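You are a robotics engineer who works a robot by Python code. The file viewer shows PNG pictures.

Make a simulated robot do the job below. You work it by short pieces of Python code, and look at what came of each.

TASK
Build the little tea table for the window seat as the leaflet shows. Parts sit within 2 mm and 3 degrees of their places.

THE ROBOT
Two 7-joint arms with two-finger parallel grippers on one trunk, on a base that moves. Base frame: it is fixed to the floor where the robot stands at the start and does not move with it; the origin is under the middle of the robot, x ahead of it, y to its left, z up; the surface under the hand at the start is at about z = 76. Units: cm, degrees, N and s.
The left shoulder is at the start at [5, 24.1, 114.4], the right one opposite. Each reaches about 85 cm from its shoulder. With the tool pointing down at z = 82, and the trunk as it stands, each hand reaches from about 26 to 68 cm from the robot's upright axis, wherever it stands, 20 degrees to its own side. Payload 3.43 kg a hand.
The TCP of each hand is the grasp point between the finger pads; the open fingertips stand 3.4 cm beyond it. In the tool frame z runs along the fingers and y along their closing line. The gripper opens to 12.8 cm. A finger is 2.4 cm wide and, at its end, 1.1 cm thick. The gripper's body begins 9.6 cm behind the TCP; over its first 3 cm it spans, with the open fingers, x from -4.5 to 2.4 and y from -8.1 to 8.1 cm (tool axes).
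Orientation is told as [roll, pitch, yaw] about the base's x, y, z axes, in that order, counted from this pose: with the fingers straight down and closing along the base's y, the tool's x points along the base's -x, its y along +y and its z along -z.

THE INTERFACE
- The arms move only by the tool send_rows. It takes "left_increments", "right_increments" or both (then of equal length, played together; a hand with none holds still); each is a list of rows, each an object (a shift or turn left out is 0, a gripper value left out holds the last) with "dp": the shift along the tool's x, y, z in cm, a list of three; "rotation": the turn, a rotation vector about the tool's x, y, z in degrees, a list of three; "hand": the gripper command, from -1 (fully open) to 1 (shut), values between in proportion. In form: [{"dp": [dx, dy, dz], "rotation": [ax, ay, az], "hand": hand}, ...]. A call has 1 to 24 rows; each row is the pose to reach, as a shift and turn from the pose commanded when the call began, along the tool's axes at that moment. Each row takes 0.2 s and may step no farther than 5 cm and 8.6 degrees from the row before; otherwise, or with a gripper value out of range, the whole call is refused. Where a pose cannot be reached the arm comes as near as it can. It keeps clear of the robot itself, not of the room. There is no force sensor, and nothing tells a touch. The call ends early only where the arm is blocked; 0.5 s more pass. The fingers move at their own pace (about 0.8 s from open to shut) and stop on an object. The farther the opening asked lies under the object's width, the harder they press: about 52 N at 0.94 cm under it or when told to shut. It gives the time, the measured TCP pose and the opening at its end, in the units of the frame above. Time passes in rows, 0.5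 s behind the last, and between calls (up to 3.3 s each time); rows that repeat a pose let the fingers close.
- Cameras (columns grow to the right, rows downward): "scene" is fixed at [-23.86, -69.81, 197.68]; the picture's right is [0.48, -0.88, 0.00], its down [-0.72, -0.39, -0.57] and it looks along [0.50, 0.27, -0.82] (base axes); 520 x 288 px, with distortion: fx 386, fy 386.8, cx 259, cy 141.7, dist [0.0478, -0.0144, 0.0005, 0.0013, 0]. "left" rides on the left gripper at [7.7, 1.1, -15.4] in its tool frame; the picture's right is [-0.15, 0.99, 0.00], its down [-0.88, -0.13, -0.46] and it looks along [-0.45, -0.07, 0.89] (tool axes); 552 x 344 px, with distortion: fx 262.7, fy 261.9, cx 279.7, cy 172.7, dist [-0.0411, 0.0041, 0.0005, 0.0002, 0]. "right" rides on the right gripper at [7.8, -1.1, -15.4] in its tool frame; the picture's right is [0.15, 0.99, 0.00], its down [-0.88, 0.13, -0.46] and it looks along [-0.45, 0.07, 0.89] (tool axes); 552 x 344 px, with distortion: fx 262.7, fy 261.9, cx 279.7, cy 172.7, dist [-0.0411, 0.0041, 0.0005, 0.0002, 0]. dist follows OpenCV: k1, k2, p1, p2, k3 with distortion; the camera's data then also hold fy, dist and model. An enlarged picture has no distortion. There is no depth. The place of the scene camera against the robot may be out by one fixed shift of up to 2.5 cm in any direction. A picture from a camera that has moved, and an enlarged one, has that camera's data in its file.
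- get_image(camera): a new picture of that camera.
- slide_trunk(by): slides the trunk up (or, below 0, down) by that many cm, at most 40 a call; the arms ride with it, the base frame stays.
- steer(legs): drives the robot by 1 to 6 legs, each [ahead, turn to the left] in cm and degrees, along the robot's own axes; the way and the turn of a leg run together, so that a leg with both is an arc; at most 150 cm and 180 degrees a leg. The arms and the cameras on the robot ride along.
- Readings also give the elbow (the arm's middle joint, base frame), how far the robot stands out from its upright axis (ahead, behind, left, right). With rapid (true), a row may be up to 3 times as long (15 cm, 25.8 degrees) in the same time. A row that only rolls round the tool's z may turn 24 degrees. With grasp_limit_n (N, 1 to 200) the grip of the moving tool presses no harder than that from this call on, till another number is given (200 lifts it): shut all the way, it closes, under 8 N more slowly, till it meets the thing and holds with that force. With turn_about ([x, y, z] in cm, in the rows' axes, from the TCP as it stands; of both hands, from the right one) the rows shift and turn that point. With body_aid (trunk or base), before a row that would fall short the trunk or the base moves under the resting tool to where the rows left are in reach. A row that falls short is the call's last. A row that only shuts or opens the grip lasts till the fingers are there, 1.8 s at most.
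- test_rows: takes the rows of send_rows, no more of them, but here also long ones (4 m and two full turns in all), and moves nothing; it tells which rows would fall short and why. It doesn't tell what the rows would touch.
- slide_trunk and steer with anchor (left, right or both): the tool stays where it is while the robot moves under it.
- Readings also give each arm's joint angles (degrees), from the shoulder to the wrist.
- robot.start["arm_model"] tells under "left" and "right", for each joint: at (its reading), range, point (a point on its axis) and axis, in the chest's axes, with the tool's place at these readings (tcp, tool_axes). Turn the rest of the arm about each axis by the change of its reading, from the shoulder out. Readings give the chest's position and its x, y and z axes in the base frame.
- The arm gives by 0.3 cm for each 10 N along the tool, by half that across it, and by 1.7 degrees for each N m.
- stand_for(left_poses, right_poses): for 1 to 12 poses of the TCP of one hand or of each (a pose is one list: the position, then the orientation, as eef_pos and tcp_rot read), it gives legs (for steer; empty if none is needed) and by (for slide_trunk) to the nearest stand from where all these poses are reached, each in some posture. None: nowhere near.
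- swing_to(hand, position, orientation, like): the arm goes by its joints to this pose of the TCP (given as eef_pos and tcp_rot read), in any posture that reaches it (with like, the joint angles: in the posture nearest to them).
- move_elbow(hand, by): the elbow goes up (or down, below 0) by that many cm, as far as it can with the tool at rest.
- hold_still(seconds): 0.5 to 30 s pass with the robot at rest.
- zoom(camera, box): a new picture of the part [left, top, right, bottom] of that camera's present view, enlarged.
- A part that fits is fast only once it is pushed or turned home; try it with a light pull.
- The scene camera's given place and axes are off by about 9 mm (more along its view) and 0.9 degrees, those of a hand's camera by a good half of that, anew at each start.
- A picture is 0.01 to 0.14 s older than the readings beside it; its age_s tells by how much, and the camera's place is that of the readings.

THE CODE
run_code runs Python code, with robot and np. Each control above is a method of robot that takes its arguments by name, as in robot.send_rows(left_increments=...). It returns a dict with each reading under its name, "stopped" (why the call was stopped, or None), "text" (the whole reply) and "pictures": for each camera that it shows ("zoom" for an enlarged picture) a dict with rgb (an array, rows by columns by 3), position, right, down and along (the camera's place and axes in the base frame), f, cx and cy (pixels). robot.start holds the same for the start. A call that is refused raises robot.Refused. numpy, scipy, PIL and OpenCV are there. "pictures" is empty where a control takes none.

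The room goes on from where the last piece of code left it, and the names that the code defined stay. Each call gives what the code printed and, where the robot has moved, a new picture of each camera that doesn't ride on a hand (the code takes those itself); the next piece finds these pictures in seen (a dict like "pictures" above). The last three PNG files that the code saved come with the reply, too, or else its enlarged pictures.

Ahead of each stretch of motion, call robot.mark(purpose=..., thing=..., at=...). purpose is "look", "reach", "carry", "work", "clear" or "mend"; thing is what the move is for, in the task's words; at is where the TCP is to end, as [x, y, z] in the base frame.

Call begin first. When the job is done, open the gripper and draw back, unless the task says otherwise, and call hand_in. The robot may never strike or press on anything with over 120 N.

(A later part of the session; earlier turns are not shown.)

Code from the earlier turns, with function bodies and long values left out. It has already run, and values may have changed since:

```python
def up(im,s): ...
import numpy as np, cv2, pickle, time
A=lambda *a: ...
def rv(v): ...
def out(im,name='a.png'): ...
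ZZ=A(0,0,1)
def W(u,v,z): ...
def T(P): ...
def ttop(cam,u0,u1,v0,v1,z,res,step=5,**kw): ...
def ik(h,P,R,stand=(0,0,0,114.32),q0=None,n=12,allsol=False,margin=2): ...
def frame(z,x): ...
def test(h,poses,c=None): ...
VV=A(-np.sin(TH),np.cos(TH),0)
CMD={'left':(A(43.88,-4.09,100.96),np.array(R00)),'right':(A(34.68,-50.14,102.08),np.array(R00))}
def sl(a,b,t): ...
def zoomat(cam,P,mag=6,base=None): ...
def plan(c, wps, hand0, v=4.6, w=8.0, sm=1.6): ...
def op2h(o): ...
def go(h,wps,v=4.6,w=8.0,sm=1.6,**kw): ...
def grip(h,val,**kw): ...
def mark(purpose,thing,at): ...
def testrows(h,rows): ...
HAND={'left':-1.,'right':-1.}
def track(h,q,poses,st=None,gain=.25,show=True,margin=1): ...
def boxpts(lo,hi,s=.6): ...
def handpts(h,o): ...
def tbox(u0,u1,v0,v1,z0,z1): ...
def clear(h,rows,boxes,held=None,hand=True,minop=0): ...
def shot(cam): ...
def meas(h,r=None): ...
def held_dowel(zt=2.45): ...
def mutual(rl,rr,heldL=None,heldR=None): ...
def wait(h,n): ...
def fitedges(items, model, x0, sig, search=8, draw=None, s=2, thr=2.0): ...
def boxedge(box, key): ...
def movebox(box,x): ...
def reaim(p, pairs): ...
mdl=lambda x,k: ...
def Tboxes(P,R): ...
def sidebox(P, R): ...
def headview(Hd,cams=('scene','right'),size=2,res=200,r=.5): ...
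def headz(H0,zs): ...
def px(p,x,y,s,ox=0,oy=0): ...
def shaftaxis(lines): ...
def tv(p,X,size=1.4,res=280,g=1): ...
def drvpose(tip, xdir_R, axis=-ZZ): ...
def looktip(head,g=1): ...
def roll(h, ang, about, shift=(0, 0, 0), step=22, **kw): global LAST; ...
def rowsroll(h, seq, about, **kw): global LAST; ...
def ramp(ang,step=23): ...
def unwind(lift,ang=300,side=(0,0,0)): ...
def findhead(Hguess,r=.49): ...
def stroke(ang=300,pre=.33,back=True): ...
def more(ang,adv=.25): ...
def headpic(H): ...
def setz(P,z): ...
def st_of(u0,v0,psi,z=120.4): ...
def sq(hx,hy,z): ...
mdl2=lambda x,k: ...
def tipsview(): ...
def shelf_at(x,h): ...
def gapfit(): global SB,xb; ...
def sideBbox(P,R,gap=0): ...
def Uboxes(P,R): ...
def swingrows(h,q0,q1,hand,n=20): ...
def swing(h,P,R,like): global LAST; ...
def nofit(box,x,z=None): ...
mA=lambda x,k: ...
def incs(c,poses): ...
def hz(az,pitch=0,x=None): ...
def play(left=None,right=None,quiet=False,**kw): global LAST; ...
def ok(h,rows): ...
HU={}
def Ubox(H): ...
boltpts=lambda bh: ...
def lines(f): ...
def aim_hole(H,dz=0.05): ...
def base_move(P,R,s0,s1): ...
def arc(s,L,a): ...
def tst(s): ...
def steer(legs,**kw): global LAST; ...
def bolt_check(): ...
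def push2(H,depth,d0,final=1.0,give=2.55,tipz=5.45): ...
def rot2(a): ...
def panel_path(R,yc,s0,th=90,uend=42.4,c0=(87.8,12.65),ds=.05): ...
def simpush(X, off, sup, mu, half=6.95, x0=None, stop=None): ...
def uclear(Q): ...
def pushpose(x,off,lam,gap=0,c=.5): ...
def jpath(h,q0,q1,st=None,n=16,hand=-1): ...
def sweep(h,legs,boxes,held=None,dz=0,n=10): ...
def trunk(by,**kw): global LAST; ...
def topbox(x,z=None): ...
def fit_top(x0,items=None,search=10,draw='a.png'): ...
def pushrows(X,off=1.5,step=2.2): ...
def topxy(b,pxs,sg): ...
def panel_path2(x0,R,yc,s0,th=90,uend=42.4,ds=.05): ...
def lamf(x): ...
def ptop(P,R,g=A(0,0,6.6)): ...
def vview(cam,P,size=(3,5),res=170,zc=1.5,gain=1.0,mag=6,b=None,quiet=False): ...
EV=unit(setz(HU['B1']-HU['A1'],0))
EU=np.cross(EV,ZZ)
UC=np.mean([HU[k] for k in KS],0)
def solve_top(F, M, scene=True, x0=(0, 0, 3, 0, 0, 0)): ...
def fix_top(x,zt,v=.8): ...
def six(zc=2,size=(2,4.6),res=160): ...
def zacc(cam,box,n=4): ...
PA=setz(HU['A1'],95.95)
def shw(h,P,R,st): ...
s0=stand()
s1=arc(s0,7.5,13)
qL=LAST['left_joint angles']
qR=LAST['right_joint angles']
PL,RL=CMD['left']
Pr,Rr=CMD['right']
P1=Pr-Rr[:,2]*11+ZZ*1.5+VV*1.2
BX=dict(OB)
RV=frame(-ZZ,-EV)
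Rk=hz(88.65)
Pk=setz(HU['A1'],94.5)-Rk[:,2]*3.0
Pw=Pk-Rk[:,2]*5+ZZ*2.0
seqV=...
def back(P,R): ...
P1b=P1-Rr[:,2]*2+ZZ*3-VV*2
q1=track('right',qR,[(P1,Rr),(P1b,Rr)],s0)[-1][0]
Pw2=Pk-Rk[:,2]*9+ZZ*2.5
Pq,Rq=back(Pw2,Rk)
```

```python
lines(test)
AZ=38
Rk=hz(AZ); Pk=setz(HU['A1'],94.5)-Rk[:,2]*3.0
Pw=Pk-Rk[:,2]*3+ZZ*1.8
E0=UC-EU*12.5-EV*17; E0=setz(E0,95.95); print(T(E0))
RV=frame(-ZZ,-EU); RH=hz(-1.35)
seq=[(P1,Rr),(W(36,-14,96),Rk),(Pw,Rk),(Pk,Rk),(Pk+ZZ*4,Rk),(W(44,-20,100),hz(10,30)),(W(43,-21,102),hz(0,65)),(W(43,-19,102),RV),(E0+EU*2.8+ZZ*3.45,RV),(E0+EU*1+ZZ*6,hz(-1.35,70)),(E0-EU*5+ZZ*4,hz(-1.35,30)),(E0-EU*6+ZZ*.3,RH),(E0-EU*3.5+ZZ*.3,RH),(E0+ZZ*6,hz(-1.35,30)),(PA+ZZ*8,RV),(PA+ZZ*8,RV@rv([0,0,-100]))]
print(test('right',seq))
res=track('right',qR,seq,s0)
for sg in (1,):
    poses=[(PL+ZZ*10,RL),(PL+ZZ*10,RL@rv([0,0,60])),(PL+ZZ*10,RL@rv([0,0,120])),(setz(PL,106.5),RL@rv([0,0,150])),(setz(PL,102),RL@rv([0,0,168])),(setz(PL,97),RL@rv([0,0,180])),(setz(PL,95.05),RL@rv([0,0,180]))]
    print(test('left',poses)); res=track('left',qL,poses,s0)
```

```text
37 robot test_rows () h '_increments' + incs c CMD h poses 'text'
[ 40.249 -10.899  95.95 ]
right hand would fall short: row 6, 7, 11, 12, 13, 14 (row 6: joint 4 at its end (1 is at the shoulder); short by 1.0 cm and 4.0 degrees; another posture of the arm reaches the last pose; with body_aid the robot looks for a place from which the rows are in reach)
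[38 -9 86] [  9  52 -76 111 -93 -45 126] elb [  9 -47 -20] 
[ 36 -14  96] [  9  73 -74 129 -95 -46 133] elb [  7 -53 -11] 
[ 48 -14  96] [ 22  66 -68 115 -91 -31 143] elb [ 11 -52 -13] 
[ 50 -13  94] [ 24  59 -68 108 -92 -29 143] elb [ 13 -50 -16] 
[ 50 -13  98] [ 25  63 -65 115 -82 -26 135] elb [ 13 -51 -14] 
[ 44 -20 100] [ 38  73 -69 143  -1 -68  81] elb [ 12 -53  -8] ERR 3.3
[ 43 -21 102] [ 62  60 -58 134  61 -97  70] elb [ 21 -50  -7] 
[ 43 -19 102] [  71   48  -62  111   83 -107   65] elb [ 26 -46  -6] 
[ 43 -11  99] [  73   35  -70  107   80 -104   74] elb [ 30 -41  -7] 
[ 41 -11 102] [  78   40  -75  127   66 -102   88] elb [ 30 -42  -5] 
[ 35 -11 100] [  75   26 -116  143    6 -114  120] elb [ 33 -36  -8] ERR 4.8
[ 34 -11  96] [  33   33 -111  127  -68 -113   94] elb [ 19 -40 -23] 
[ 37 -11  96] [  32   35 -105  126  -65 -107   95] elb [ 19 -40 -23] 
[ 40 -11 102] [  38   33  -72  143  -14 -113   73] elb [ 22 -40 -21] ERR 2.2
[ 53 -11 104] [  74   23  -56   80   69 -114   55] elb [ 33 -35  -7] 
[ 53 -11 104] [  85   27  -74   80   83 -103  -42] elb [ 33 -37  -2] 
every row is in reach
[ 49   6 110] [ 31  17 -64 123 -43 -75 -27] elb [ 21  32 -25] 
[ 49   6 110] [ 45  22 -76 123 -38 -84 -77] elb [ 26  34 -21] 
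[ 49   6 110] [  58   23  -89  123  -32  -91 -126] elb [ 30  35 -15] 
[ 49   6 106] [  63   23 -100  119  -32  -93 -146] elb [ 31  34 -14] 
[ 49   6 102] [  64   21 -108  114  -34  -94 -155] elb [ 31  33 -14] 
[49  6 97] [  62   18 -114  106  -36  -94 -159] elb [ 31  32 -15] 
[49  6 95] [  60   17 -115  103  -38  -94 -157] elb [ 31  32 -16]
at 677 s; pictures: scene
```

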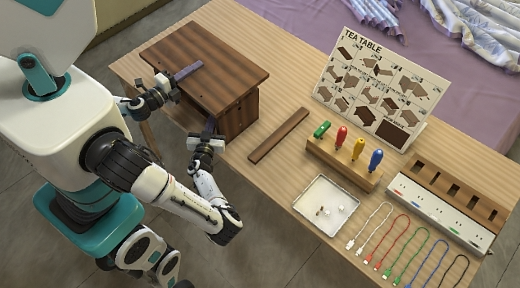

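```python
E0=setz(UC-EU*7-EV*20,95.95); print(T(E0))
RV=frame(-ZZ,-EV); RH=hz(88.65)
seq=[(P1,Rr),(W(36,-14,96),Rk),(Pw,Rk),(Pk,Rk),(Pk+ZZ*4,Rk),(W(52,-17,99.5),hz(20,30)),(W(51,-20,101),hz(20,65)),(W(48,-21,102),frame(-ZZ,-EV-EU)),(W(46,-18,102),RV),(E0+EV*2.2+ZZ*3.45,RV),(E0+EV*0+ZZ*6,hz(88.65,70)),(E0-EV*5+ZZ*3,hz(88.65,30)),(E0-EV*6+ZZ*.3,RH),(E0-EV*3.5+ZZ*.3,RH),(E0+ZZ*6,hz(88.65,30)),(PA+ZZ*8,RV),(PA+ZZ*8,RV@rv([0,0,-100]))]
print(test('right',seq))
res=track('right',qR,seq,s0)
```

```text
[ 45.676 -14.029  95.95 ]
every row is in reach
[38 -9 86] [  9  52 -76 111 -93 -45 126] elb [  9 -47 -20] 
[ 36 -14  96] [  9  73 -74 129 -95 -46 133] elb [  7 -53 -11] 
[ 48 -14  96] [ 22  66 -68 115 -91 -31 143] elb [ 11 -52 -13] 
[ 50 -13  94] [ 24  59 -68 108 -92 -29 143] elb [ 13 -50 -16] 
[ 50 -13  98] [ 25  63 -65 115 -82 -26 135] elb [ 13 -51 -14] 
[ 52 -17 100] [ 56  67 -78 129  11 -50  72] elb [ 17 -52  -7] 
[ 51 -20 101] [ 78  60 -77 115  70 -76  41] elb [ 22 -50  -3] 
[ 48 -21 102] [ 87  49 -81  99  89 -97  11] elb [ 27 -46  -1] 
[ 46 -18 102] [ 89  47 -84 103  90 -95 -27] elb [ 28 -45   0] 
[ 46 -12  99] [ 87  37 -87 101  88 -92 -20] elb [ 31 -41  -1] 
[ 46 -14 102] [ 82  53 -78 106  98 -80 -32] elb [ 25 -48  -2] 
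[ 46 -19  99] [ 53  70 -67  95 138 -60 -84] elb [ 15 -53  -7] 
[ 46 -20  96] [  30   57  -51   72  162  -76 -113] elb [ 15 -49 -15] 
[ 46 -18  96] [  28   55  -47   75  159  -73 -110] elb [ 15 -49 -16] 
[ 46 -14 102] [ 48  65 -54 101 127 -59 -69] elb [ 17 -51  -9] 
[ 53 -11 104] [ 89  28 -80  80  87 -99 -32] elb [ 33 -37   0] 
[ 53 -11 104] [  92   29  -85   80   91  -96 -132] elb [ 33 -37   1]
at 677 s; pictures: scene
```

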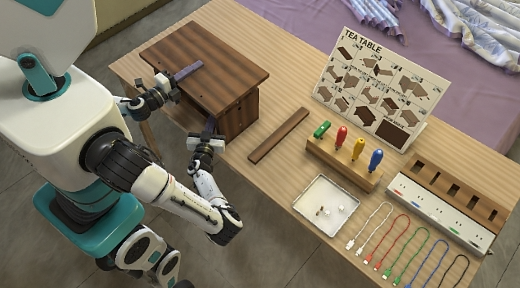

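```python
Pw=Pk-Rk[:,2]*2.5+ZZ*1.2
rr=plan(CMD['right'],[(P1,Rr,1,3.5),(W(37.0,-15.5,94.5),Rk,op2h(1.8)),(Pw,Rk,op2h(1.8),3.0)],1)
rl=plan(CMD['left'],[(PL+ZZ*10,RL,1,1.6)],1)
BX['top']=ptop(PL+ZZ*6,RL,A([0,0,3.9]))
c=clear('right',rr,BX); print(len(rr),len(rl),c,clear('right',rr[4:],BX),mutual(rl,rr))
if ok('right',rr) and ok('left',rl) and min(v[0] for v in c.values())>0.8:
    mark('mend','cam bolt left in the side',Pw)
    play(left=rl,right=rr)
    r=shot('right'); out(up(r['rgb'],2),'a.png')
```

```text
11 8 {'A': (0.68, 7), 'sh': (0.92, 0), 'pinsA': (-0.06, 8), 'table': (4.03, 0), 'rail': (7.85, 0), 'top': (5.76, 10)} {'A': (0.68, 3), 'pinsA': (-0.06, 4), 'top': (5.76, 6)} (np.float64(5.7), 0)
at 677 s; pictures: scene
```

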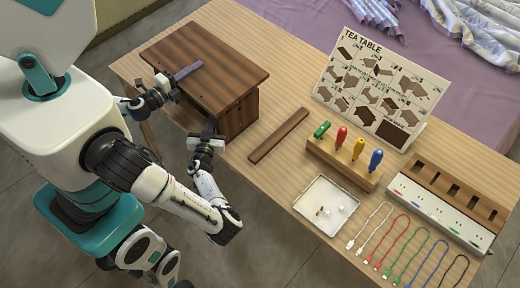

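```python
rr=plan(CMD['right'],[(P1,Rr,1,3.5),(W(38.5,-18.5,96.0),Rk,op2h(1.8)),(Pw+ZZ*0.3,Rk,op2h(1.8),3.0)],1)
c=clear('right',rr,BX); print(len(rr),len(rl),c,mutual(rl,rr))
if ok('right',rr) and ok('left',rl) and min(v[0] for v in c.values())>0.55:
    mark('mend','cam bolt left in the side',Pw)
    play(left=rl,right=rr)
    r=shot('right'); out(up(r['rgb'],2),'a.png')
```

```text
11 8 {'A': (0.86, 4), 'sh': (0.94, 0), 'pinsA': (0.6, 10), 'table': (4.1, 0), 'rail': (7.86, 0), 'top': (5.51, 10)} (np.float64(5.7), 0)
left T [ 49.38   5.75 109.81] err(uvz) [ 0.21 -0.14 -0.25] rot [0. 0. 0.] open 1.81 q [32, 17, -65, 122, -43, -75, -26]
right T [ 48.41 -14.17  95.86] err(uvz) [-0.   -0.07 -0.14] rot [0.1 0.2 0.1] open 1.82 q [23, 64, -69, 113, -92, -31, 144]
at 680 s; pictures: scene, a.png
```

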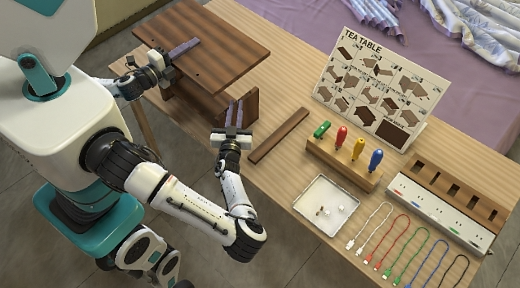

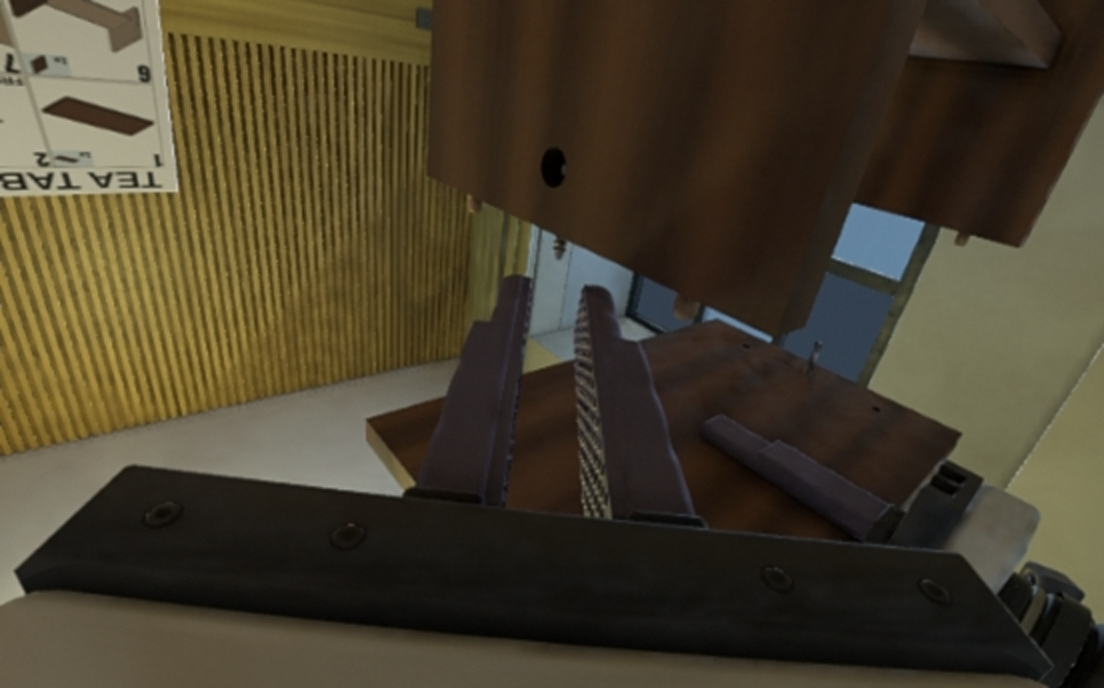

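```python
a,exa=vview('right',HU['A1'],size=(5,4),res=130,zc=1.0,gain=2.0)
b,exb=vview('scene',HU['A1'],size=(5,4),res=130,zc=1.0,gain=2.0)
out(np.hstack([a,b]),'a.png')
p=zoomat('scene',HU['A1']+ZZ*1,6); out(up(p['rgb'],2),'b.png')
lines(handpts)
```

```text
right right of picture = [ 0.65 -0.76  0.  ] elev -14.0
scene right of picture = [ 0.72 -0.69  0.  ] elev 49.7
6 BUILD_L0 =L
7 (1, -1) =s
8 -1.2 o 2 / -1 BUILD_L3 1.2 o 2 / 1.15 + 3.4 BUILD_L3 BUILD_T2 -1.2 o 2 / -9.6 BUILD_L3 1.2 o 2 / 1.7 + -1 BUILD_L3 BUILD_T2 BUILD_T2 =lo, hi
9 L append|self boxpts lo, hi 0.4 A 1 s 1 *
10 L append|self boxpts BUILD_L0 (-4.5, -8.1, -12.6) BUILD_L0 (2.4, 8.1, -9.6) 1.2 L append|self boxpts BUILD_L0 (-4.5, -7.5, -18) BUILD_L0 (3, 7.5, -12.6) 1.5 L append|self boxpts BUILD_L0 (-4.5, -4.5, -29) BUILD_L0 (4.5, 4.5, -18) 2
11 CAM_T h =c, L append|self boxpts c A -2.5 -2.8 -4 + c A 2.5 2.8 1 + 1.2
12 np vstack|self L
at 680 s; pictures: a.png, b.png
```

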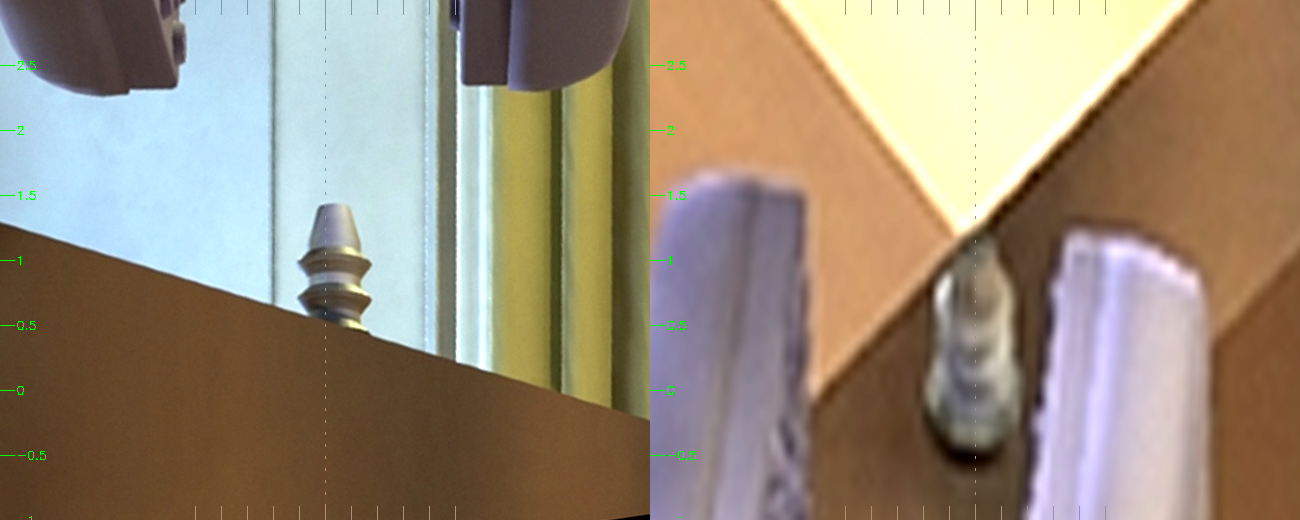

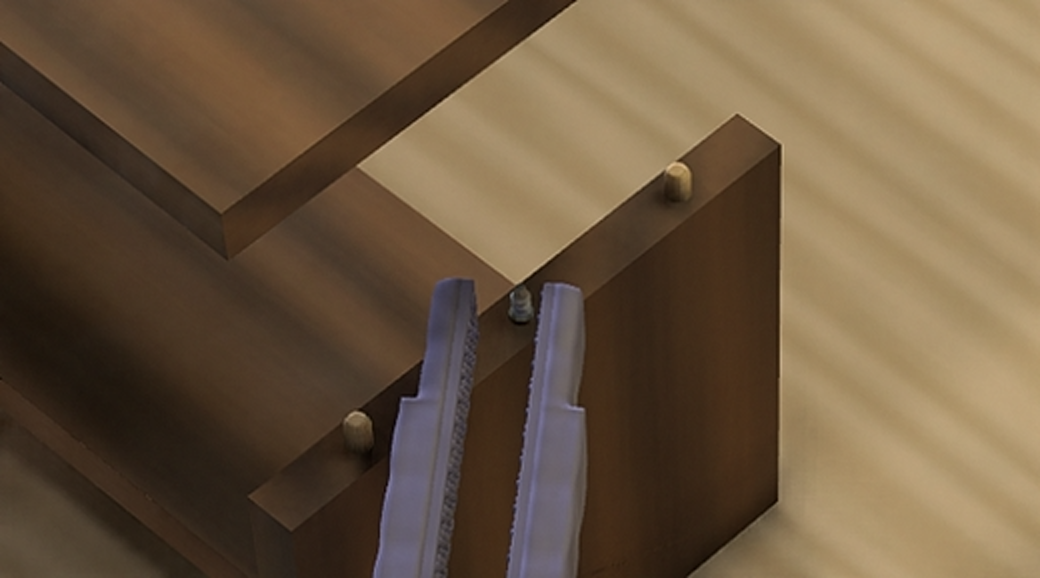

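```python
Pm,Rm=meas('right'); e=Pm-CMD['right'][0]
Bp=HU['A1']+exa*0.05
Pk=setz(Bp,94.5)-Rk[:,2]*2.97-e
mark('mend','cam bolt left in the side',Pk)
go('right',[(Pk+ZZ*0.4-Rk[:,2]*0.3,Rk,op2h(1.6),1.5),(Pk,Rk,op2h(1.6),0.6)])
a,exa=vview('right',HU['A1'],size=(5,4),res=130,zc=1.0,gain=2.0)
b,exb=vview('scene',HU['A1'],size=(5,5),res=104,zc=1.5,gain=2.0)
out(np.hstack([a,b]),'a.png')
Pm,Rm=meas('right'); print(Rm.T@(setz(HU['A1'],93.15)-Pm))
```

```text
right T [ 50.45 -12.61  94.5 ] err(uvz) [ 0.05 -0.08 -0.1 ] rot [-0.1 -0.   0. ] open 1.57 q [25, 59, -69, 108, -92, -29, 143]
right right of picture = [ 0.66 -0.75  0.  ] elev -20.0
scene right of picture = [ 0.72 -0.69  0.  ] elev 49.7
[1.349 0.126 2.911]
at 681 s; pictures: scene, a.png
```

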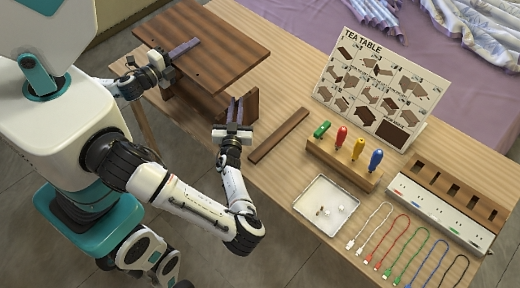

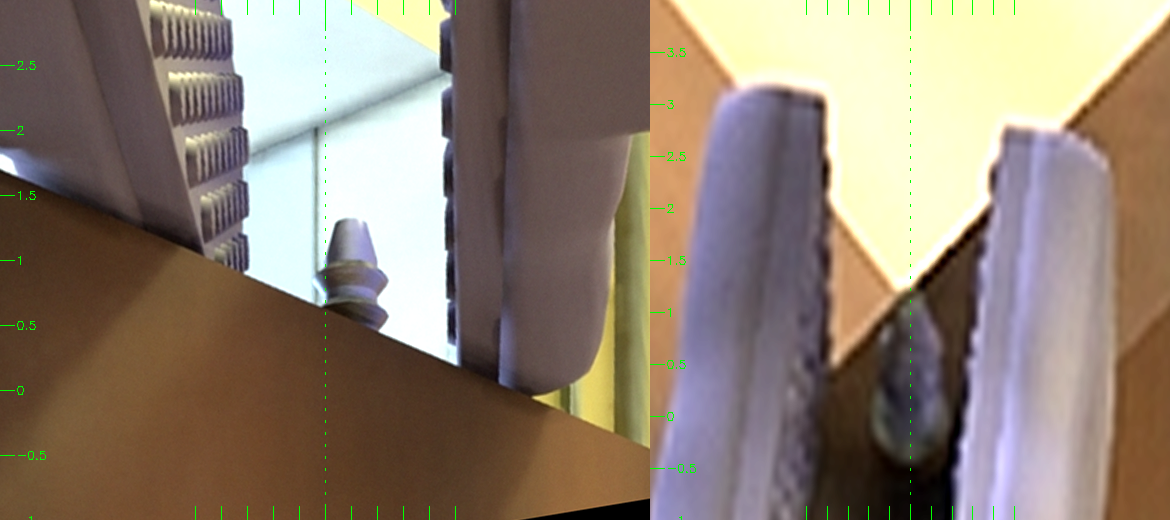

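```python
r=grip('right',1); print(r['right_opening'])
Pc=CMD['right'][0]
if 0.2<r['right_opening']<0.8:
    go('right',[(Pc+ZZ*4.0,Rk,1,1.0)])
    Pm,Rm=meas('right')
    Bq=Pm+Rm@A([1.2,0,2.97])
    a,exa=vview('right',Bq,size=(4,6),res=110,zc=-1.0,gain=2.0)
    b,exb=vview('scene',Bq,size=(4,6),res=110,zc=-0.5,gain=2.0)
    out(np.hstack([a,b]),'a.png')
```

```text
right T [ 50.44 -12.53  94.37] err(uvz) [ 0.04 -0.   -0.23] rot [-0.2 -0.   0. ] open 0.43 q [25, 59, -69, 108, -92, -29, 144]
0.43
right T [ 50.42 -12.42  98.39] err(uvz) [ 0.03  0.11 -0.21] rot [-0.3  0.   0.2] open 0.43 q [26, 62, -65, 115, -82, -26, 135]
right right of picture = [ 0.66 -0.75  0.  ] elev -20.0
scene right of picture = [ 0.72 -0.69  0.  ] elev 48.5
at 683 s; pictures: scene, a.png
```

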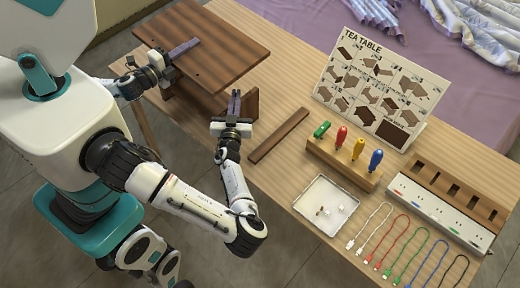

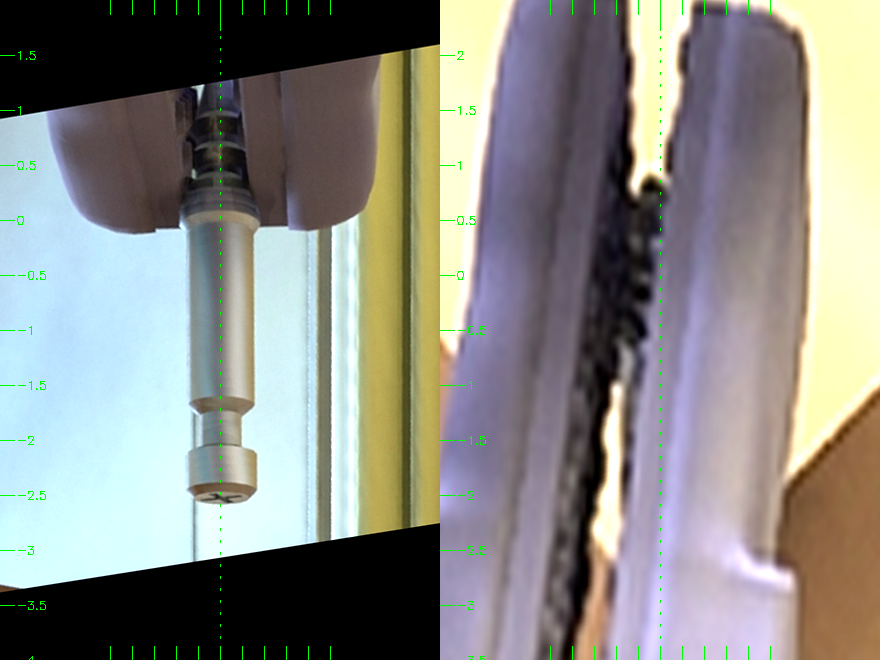

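```python
rr=plan(CMD['right'],[(W(52,-18,99.8),hz(22,25)),(W(51,-22,101),hz(20,65)),(W(48,-23,102),frame(-ZZ,-EV-EU)),(W(45.5,-21.5,102),RV)],1)
Lc=CMD['left']
Rf=lambda a: RL@rv([0,0,a])
rl=[(Lc[0],Lc[1],1)]*6+plan(Lc,[(PL+ZZ*10,Rf(60)),(PL+ZZ*10,Rf(120)),(setz(PL,107.5),Rf(150)),(setz(PL,102.5),Rf(170)),(setz(PL,99),Rf(180),1,3),(setz(PL,96.3),Rf(180),1,1.5)],1)
heldP=np.vstack([boxpts([-20,-0.9,3.9-12.5],[20,0.9,3.9+12.5],0.6),boxpts([16.1,-4.4,3.5],[16.9,4.4,4.3],0.3)])
heldB=boxpts([-0.2,-0.35,2.6],[3.7,0.35,3.3],0.3)
B2={k:v for k,v in BX.items() if k!='top'}
cl=clear('left',rl,B2,heldP); cr=clear('right',rr,B2,heldB); m=mutual(rl,rr,heldP,heldB)
print(len(rl),len(rr),cl,cr,m)
print(ok('left',rl),ok('right',rr))
```

```text
32 20 {'A': (-0.87, 31), 'B': (1.86, 24), 'sh': (7.75, 18), 'pinsA': (-0.55, 30), 'pinsB': (1.07, 24)} {'A': (1.72, 1), 'pinsA': (0.68, 0)} (np.float64(0.2), 5)
True True
at 683 s; pictures: scene
```

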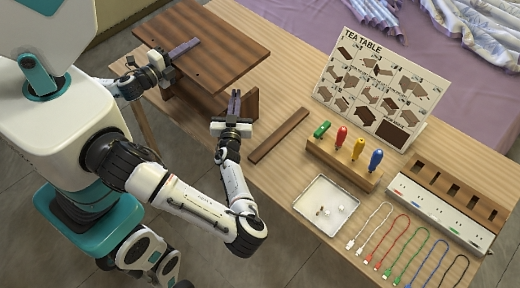

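```python
heldP=np.vstack([boxpts([-20,-0.9,3.9-12.5],[20,0.9,3.9+12.5],0.6),boxpts([16.1,-4.4,3.5],[16.9,-0.9,4.3],0.3)])
rr=plan(CMD['right'],[(W(51.5,-19,99.3),hz(30,12)),(W(52,-25,100),hz(20,40)),(W(50,-27.5,101),hz(20,68)),(W(48,-27,102),frame(-ZZ,-EV-EU)),(W(45.5,-22,102),RV)],1)
cl=clear('left',rl,B2,heldP); cr=clear('right',rr,B2,heldB); m=mutual(rl,rr,heldP,heldB)
print(len(rl),len(rr),cl,cr,m)
print(ok('left',rl),ok('right',rr))
```

```text
32 20 {'A': (2.18, 31), 'B': (1.86, 24), 'sh': (7.75, 18), 'pinsA': (1.17, 31), 'pinsB': (1.07, 24)} {'A': (1.76, 0), 'pinsA': (0.76, 0)} (np.float64(3.7), 3)
True True
at 683 s; pictures: scene
```

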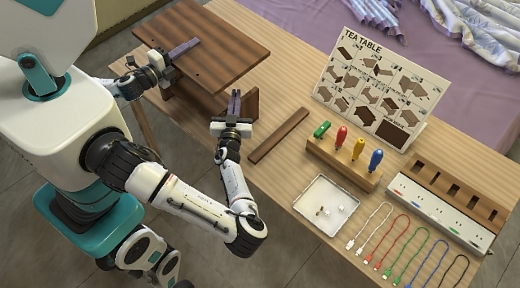

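```python
rl=[(Lc[0],Lc[1],1)]*5+plan(Lc,[(PL+ZZ*10,Rf(60)),(PL+ZZ*10.5,Rf(120)),(setz(PL,108.8),Rf(150)),(setz(PL,103.5),Rf(170)),(setz(PL,99.5),Rf(180),1,3),(setz(PL,96.5),Rf(180),1,1.5)],1)
cl=clear('left',rl,B2,heldP); m=mutual(rl,rr,heldP,heldB); print(len(rl),cl,m)
if ok('left',rl) and ok('right',rr) and min(v[0] for v in cl.values())>1.2 and m[0]>2.5:
    mark('mend','top, turned over to take the cam bolts',rl[-1][0])
    play(left=rl,right=rr)
    r=shot('right'); l=shot('left')
    out(np.vstack([up(r['rgb'],2),up(l['rgb'],2)]),'a.png')
    p=zoomat('scene',W(50,-8,96),3); out(up(p['rgb'],2),'b.png')
```

```text
31 {'A': (2.38, 30), 'B': (2.38, 30), 'sh': (7.98, 16), 'pinsA': (1.37, 30), 'pinsB': (1.36, 30)} (np.float64(3.7), 3)
left T [49.06  5.97 96.28] err(uvz) [-0.11  0.08 -0.22] rot [-0.2  0.3  0.1] open 1.81 q [65, 16, -119, 105, -33, -96, -155]
right T [ 45.48 -22.04 101.84] err(uvz) [-0.02 -0.04 -0.16] rot [ 0.   0.  -0.3] open 0.43 q [87, 53, -82, 106, 90, -96, -32]
at 690 s; pictures: scene, a.png, b.png
```

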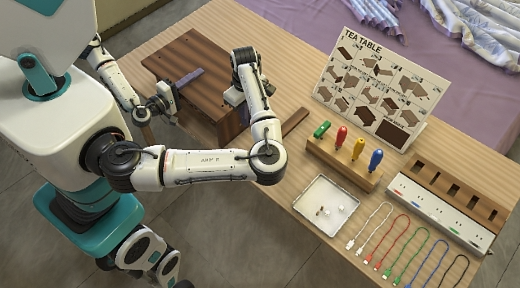

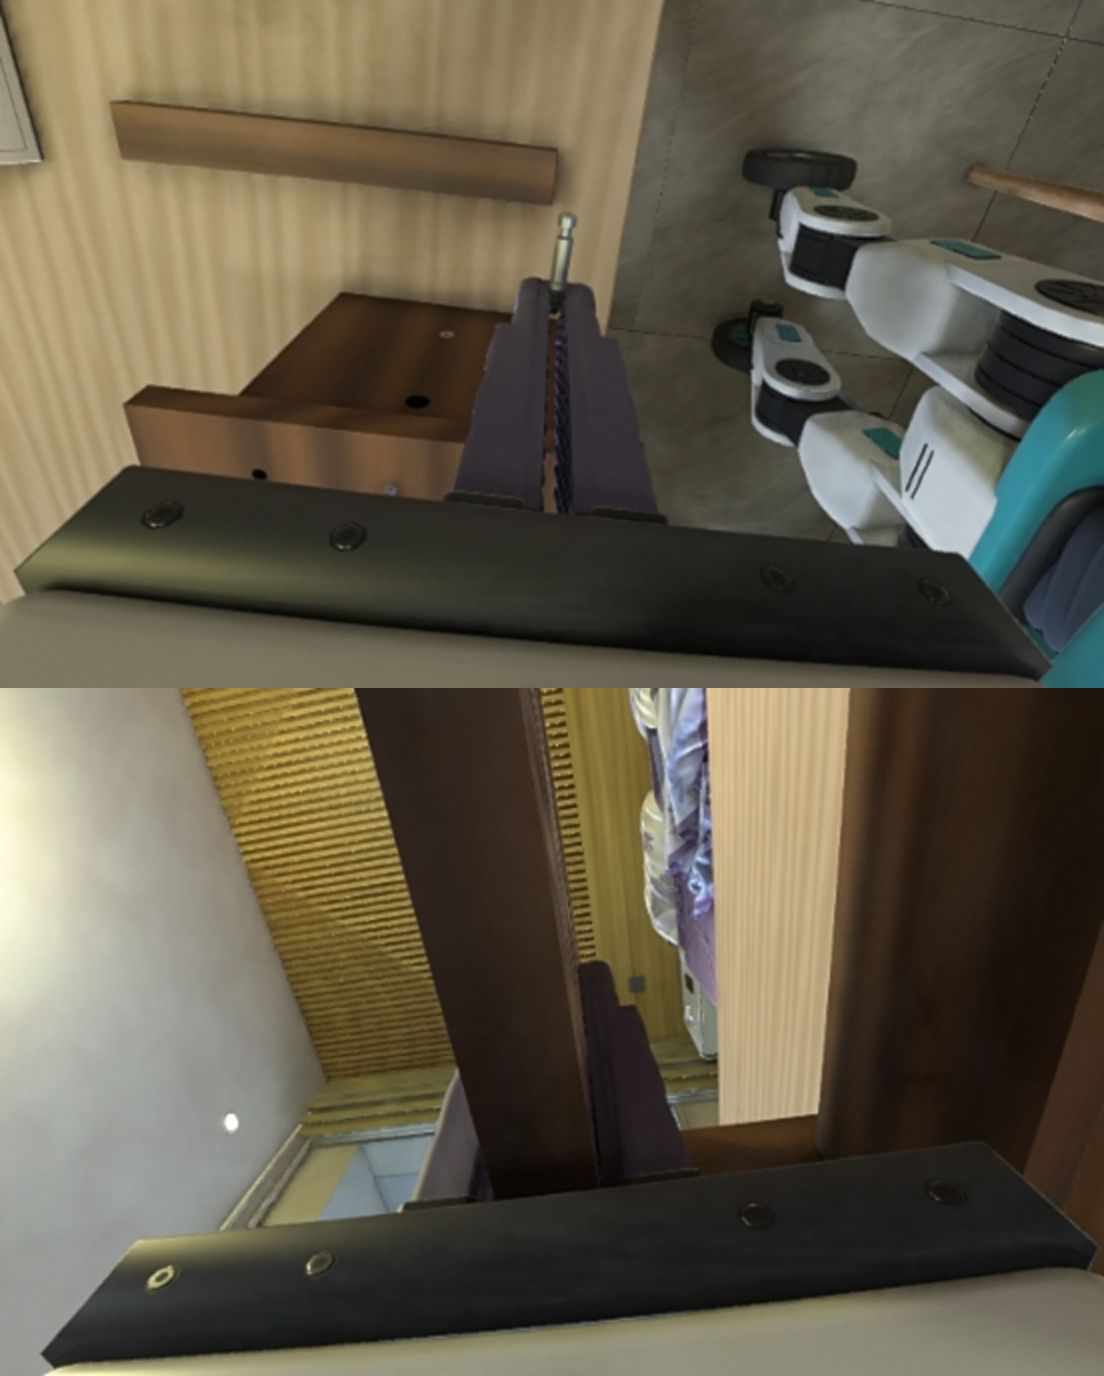

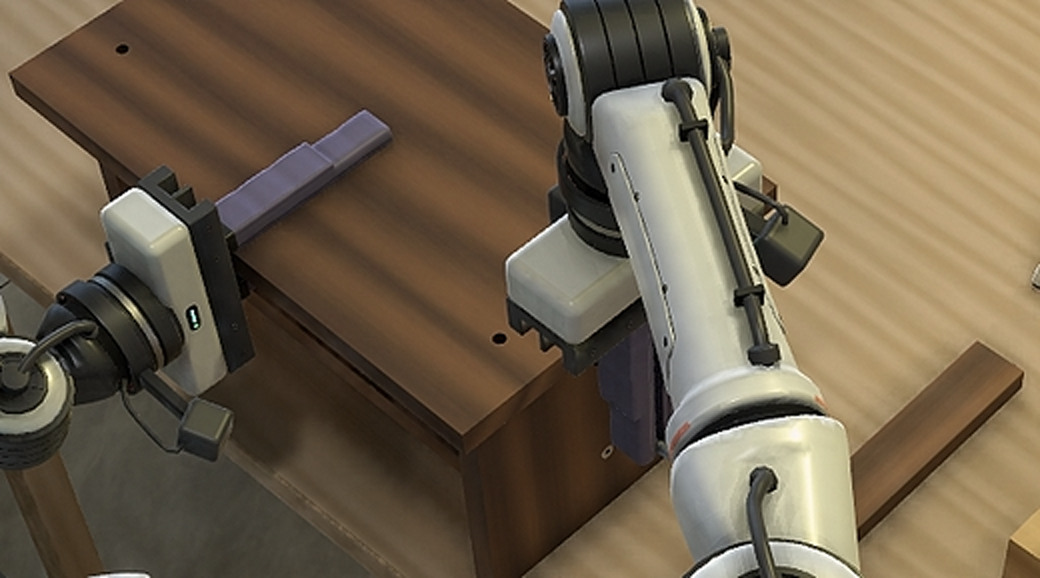

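```python
rl=plan(CMD['left'],[(setz(PL,95.05),None,1,0.5)],1)
E0=setz(UC-EU*7.5-EV*20,95.95)
Ph=E0+EV*2.0+ZZ*5.0
rr=plan(CMD['right'],[(Ph+ZZ*0.8-EV*2,RV,1,2.2),(Ph,RV,1,1.2)],1)
print(len(rl),len(rr),mutual(rl,rr,heldP,heldB))
if ok('left',rl) and ok('right',rr):
    mark('mend','cam bolt, laid down to grip it by the head',Ph)
    play(left=rl,right=rr)
    r=shot('right'); out(up(r['rgb'],2),'a.png')
    p=zoomat('scene',E0+EV*2+ZZ*2,5); out(up(p['rgb'],2),'b.png')
    out(ttop('right',41,51,-19,-9,95.95,80,step=1),'c.png')
```

```text
5 7 (np.float64(1.7), 6)
left T [49.17  5.97 95.1 ] err(uvz) [-0.    0.08  0.05] rot [-0.2  0.5  0.2] open 1.81 q [64, 16, -119, 103, -34, -96, -154]
right T [ 45.21 -12.08 100.8 ] err(uvz) [-0.02 -0.06 -0.15] rot [ 0.   0.  -0.3] open 0.43 q [87, 38, -84, 102, 88, -95, -20]
at 693 s; pictures: scene, a.png, b.png, c.png
```

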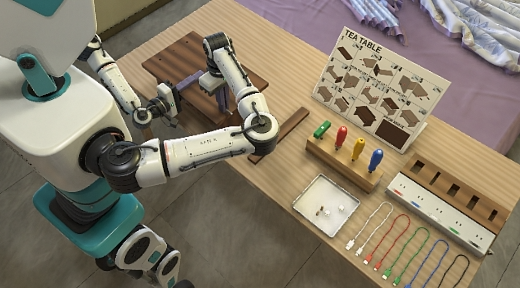

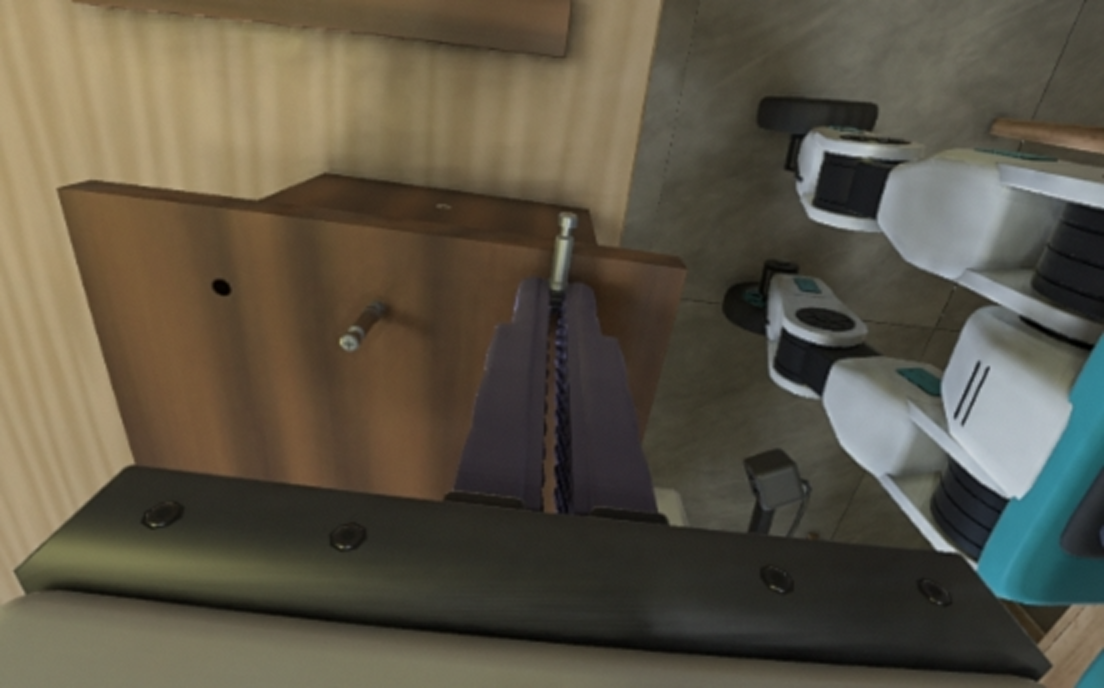

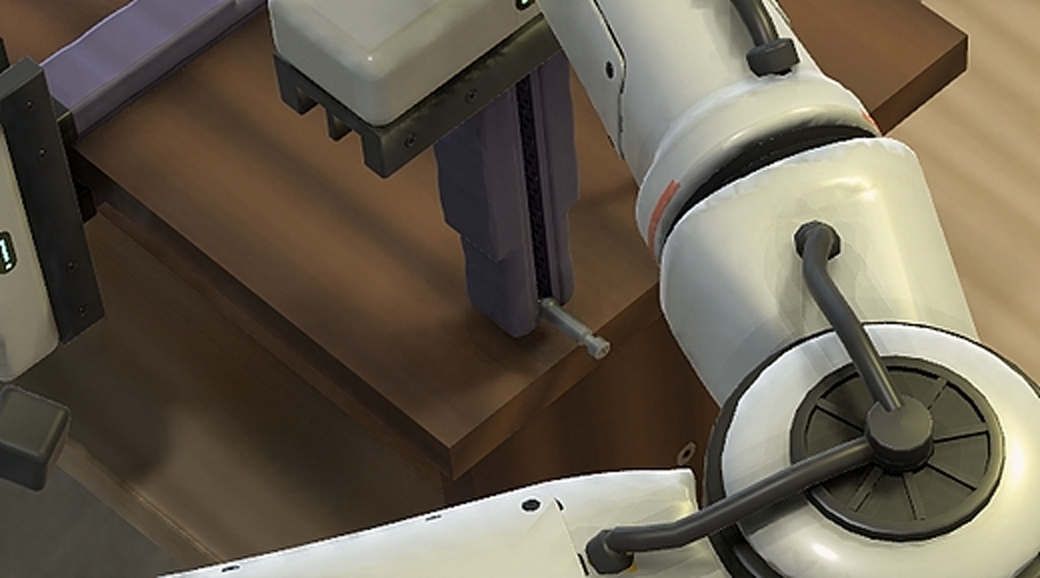

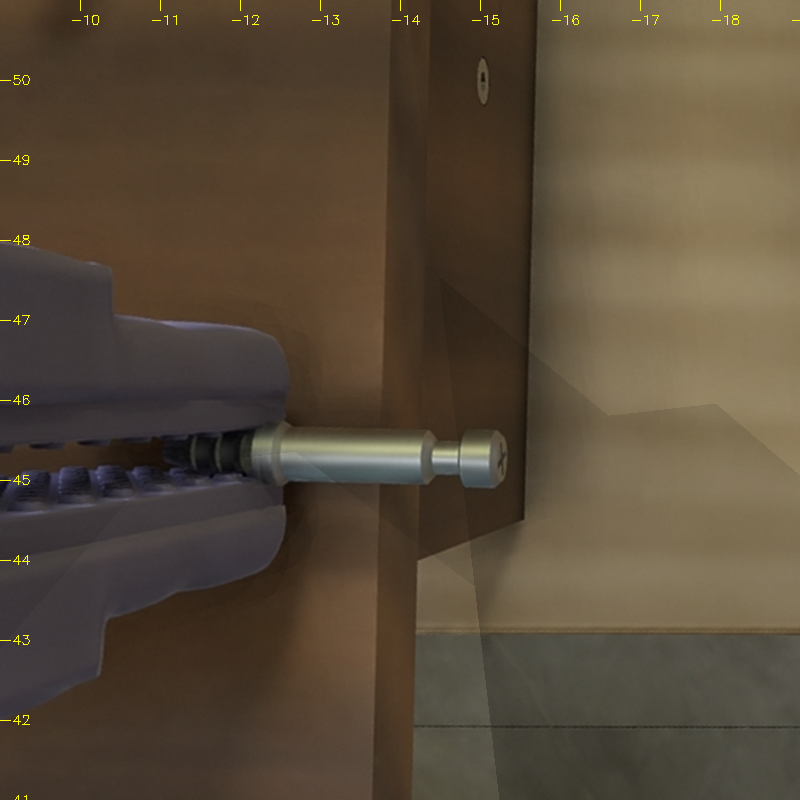

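```python
Pl_=setz(Ph+EV*0.62,99.55)
mark('mend','cam bolt, laid down to grip it by the head',Pl_)
go('right',[(Pl_+ZZ*0.5,RV,1,0.9),(Pl_,RV,1,0.4)])
out(ttop('right',42,49,-17,-9,96.0,100,step=1),'c.png')
p=zoomat('scene',E0+EV*2+ZZ*1,6); out(up(p['rgb'],2),'b.png')
```

```text
right T [ 45.19 -11.37  99.55] err(uvz) [-0.05  0.02  0.  ] rot [-0.  -0.1 -0.3] open 0.43 q [85, 37, -84, 101, 87, -94, -19]
at 694 s; pictures: scene, c.png, b.png
```

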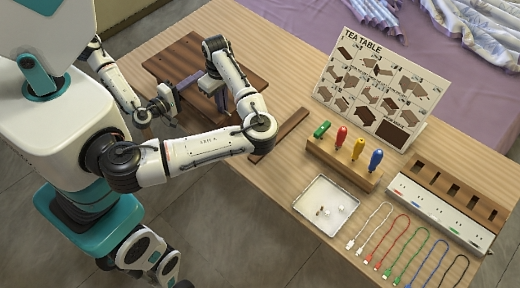

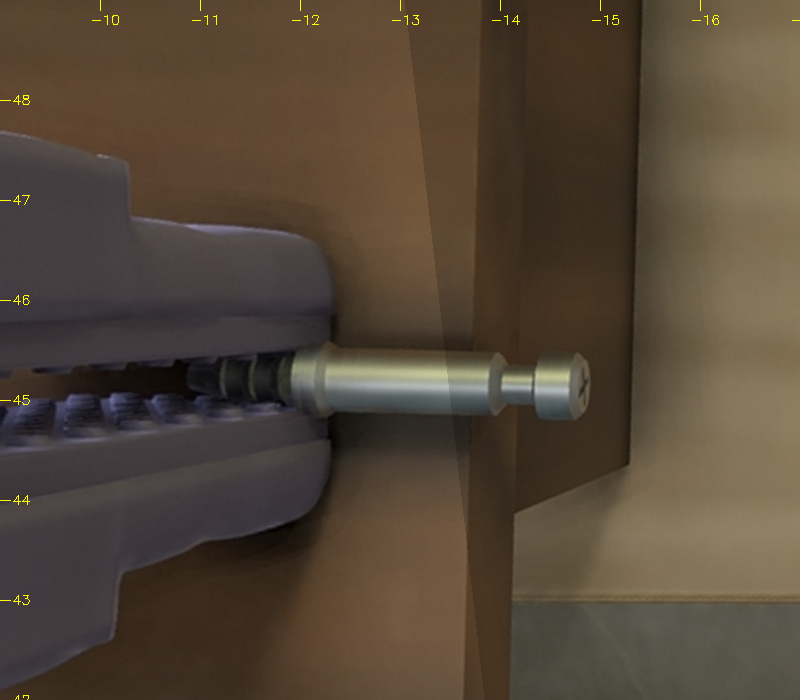

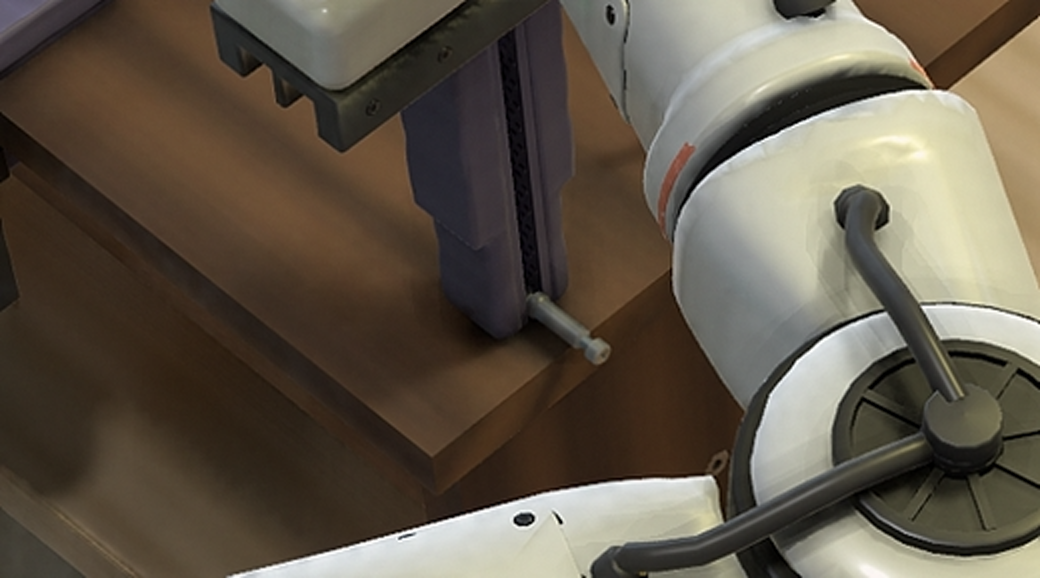

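```python
r=grip('right',op2h(1.3))
out(ttop('right',42,49,-17,-9,96.4,100,step=1),'c.png')
p=zoomat('scene',E0+EV*2+ZZ*1,6); out(up(p['rgb'],2),'b.png')
```

```text
right T [ 45.17 -11.37  99.54] err(uvz) [-0.06  0.03 -0.01] rot [-0.  -0.1 -0.3] open 1.35 q [85, 37, -84, 101, 87, -94, -19]
at 695 s; pictures: scene, c.png, b.png
```

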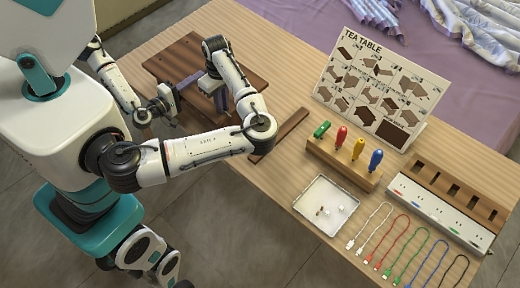

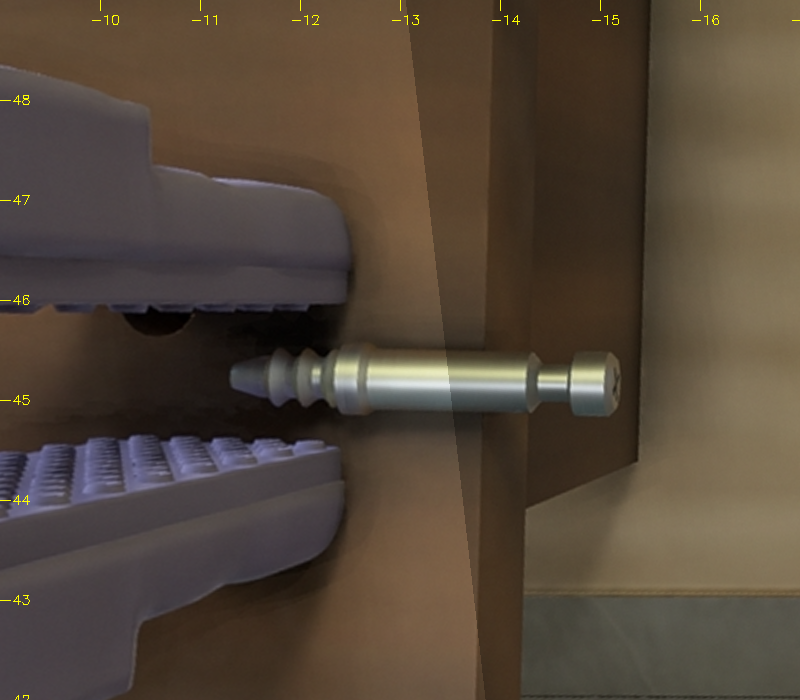

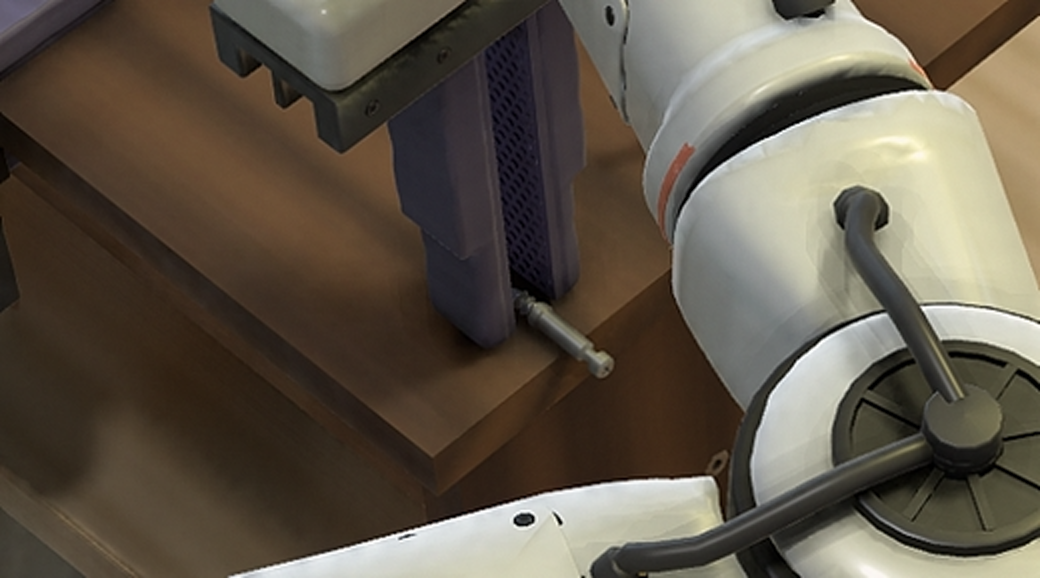

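```python
HB=W(45.17,-15.17,96.35)
RH=hz(89.0,-1.0); dz_=RH[:,2]
Pc=CMD['right'][0]
Ppre=HB-dz_*(3.4+1.0)+ZZ*0.15
rr=plan(CMD['right'],[(Pc+ZZ*2.5,RV,None,1.6),(Pc+ZZ*3-EV*4.5,hz(89,62)),(Ppre+ZZ*3-EV*0.8,hz(89,22)),(Ppre-EV*0.4+ZZ*0.3,RH,op2h(1.6),2.5),(Ppre,RH,op2h(1.6),1)],HAND['right'])
Pm_,Rm_=meas('left')
BX['top']=ptop(Pm_,Rm_,A([0,0,3.9])); BX['boltA']=tbox(44.8,45.6,-15.2,-11.2,96,96.8); BX['boltB']=tbox(52.3,53.2,-11.1,-10.1,96,99.6)
c=clear('right',rr[2:],BX); print(len(rr),c)
if ok('right',rr) and min(v[0] for v in c.values())>0.6:
    mark('mend','cam bolt, to grip it by the head',Ppre)
    play(right=rr)
    a,exa=vview('right',HB,size=(5,4),res=130,zc=0.0,gain=1.8)
    b=ttop('scene',42,48,-18,-12,96.35,87,step=1)
    out(np.hstack([a,b[:520]]),'a.png')
```

```text
15 {'A': (5.12, 12), 'pinsA': (4.57, 0), 'top': (2.17, 12), 'boltA': (1.04, 12), 'boltB': (5.25, 0)}
right T [ 45.09 -19.62  96.38] err(uvz) [-0.01 -0.05 -0.04] rot [-0.1  0.2 -0. ] open 1.61 q [28, 56, -47, 73, 160, -77, -111]
right right of picture = [1.   0.04 0.  ] elev -22.5
at 698 s; pictures: scene, a.png
```

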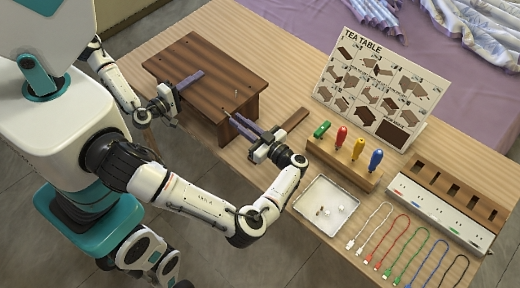

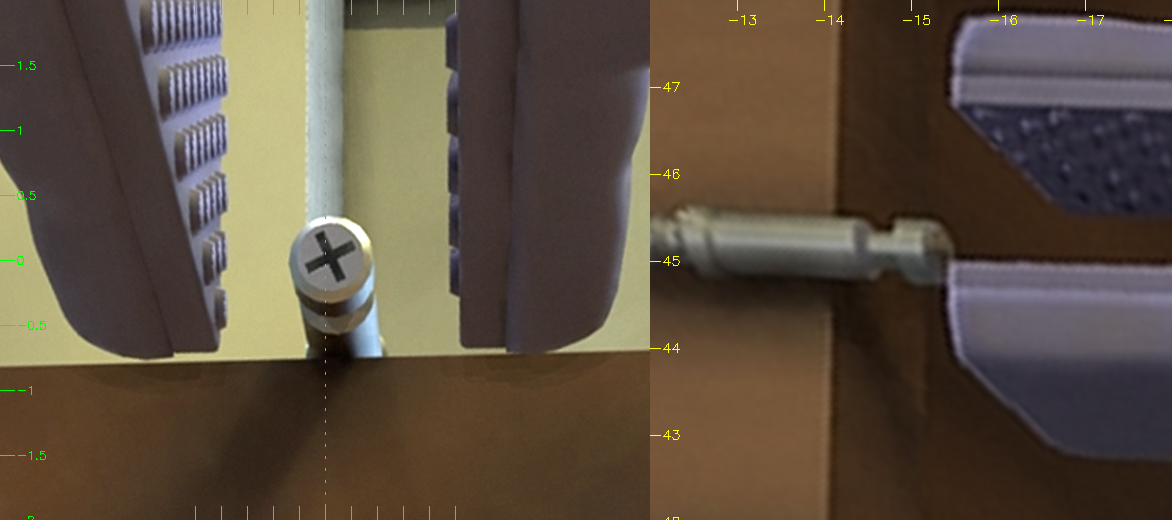

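```python
RH=hz(89.0,-2.8); dz_=RH[:,2]
Pg2=HB-dz_*(3.4-1.2)+ZZ*0.06+VV*0.03
rr=plan(CMD['right'],[(Pg2-dz_*0.5,RH,op2h(1.4),1.3),(Pg2,RH,op2h(1.4),0.5)],HAND['right'])
if ok('right',rr):
    mark('mend','cam bolt, to grip it by the head',Pg2)
    play(right=rr)
    a,exa=vview('right',HB,size=(5,4),res=130,zc=0.0,gain=1.8)
    b=ttop('scene',42,48,-17,-11,96.35,87,step=1)
    out(np.hstack([a,b[:520]]),'a.png')
```

```text
right T [ 45.13 -17.49  96.04] err(uvz) [-0.   -0.15 -0.26] rot [-0.2  0.1  0.1] open 1.45 q [23, 51, -39, 74, 154, -76, -108]
right right of picture = [1.   0.05 0.  ] elev -27.9
at 700 s; pictures: scene, a.png
```

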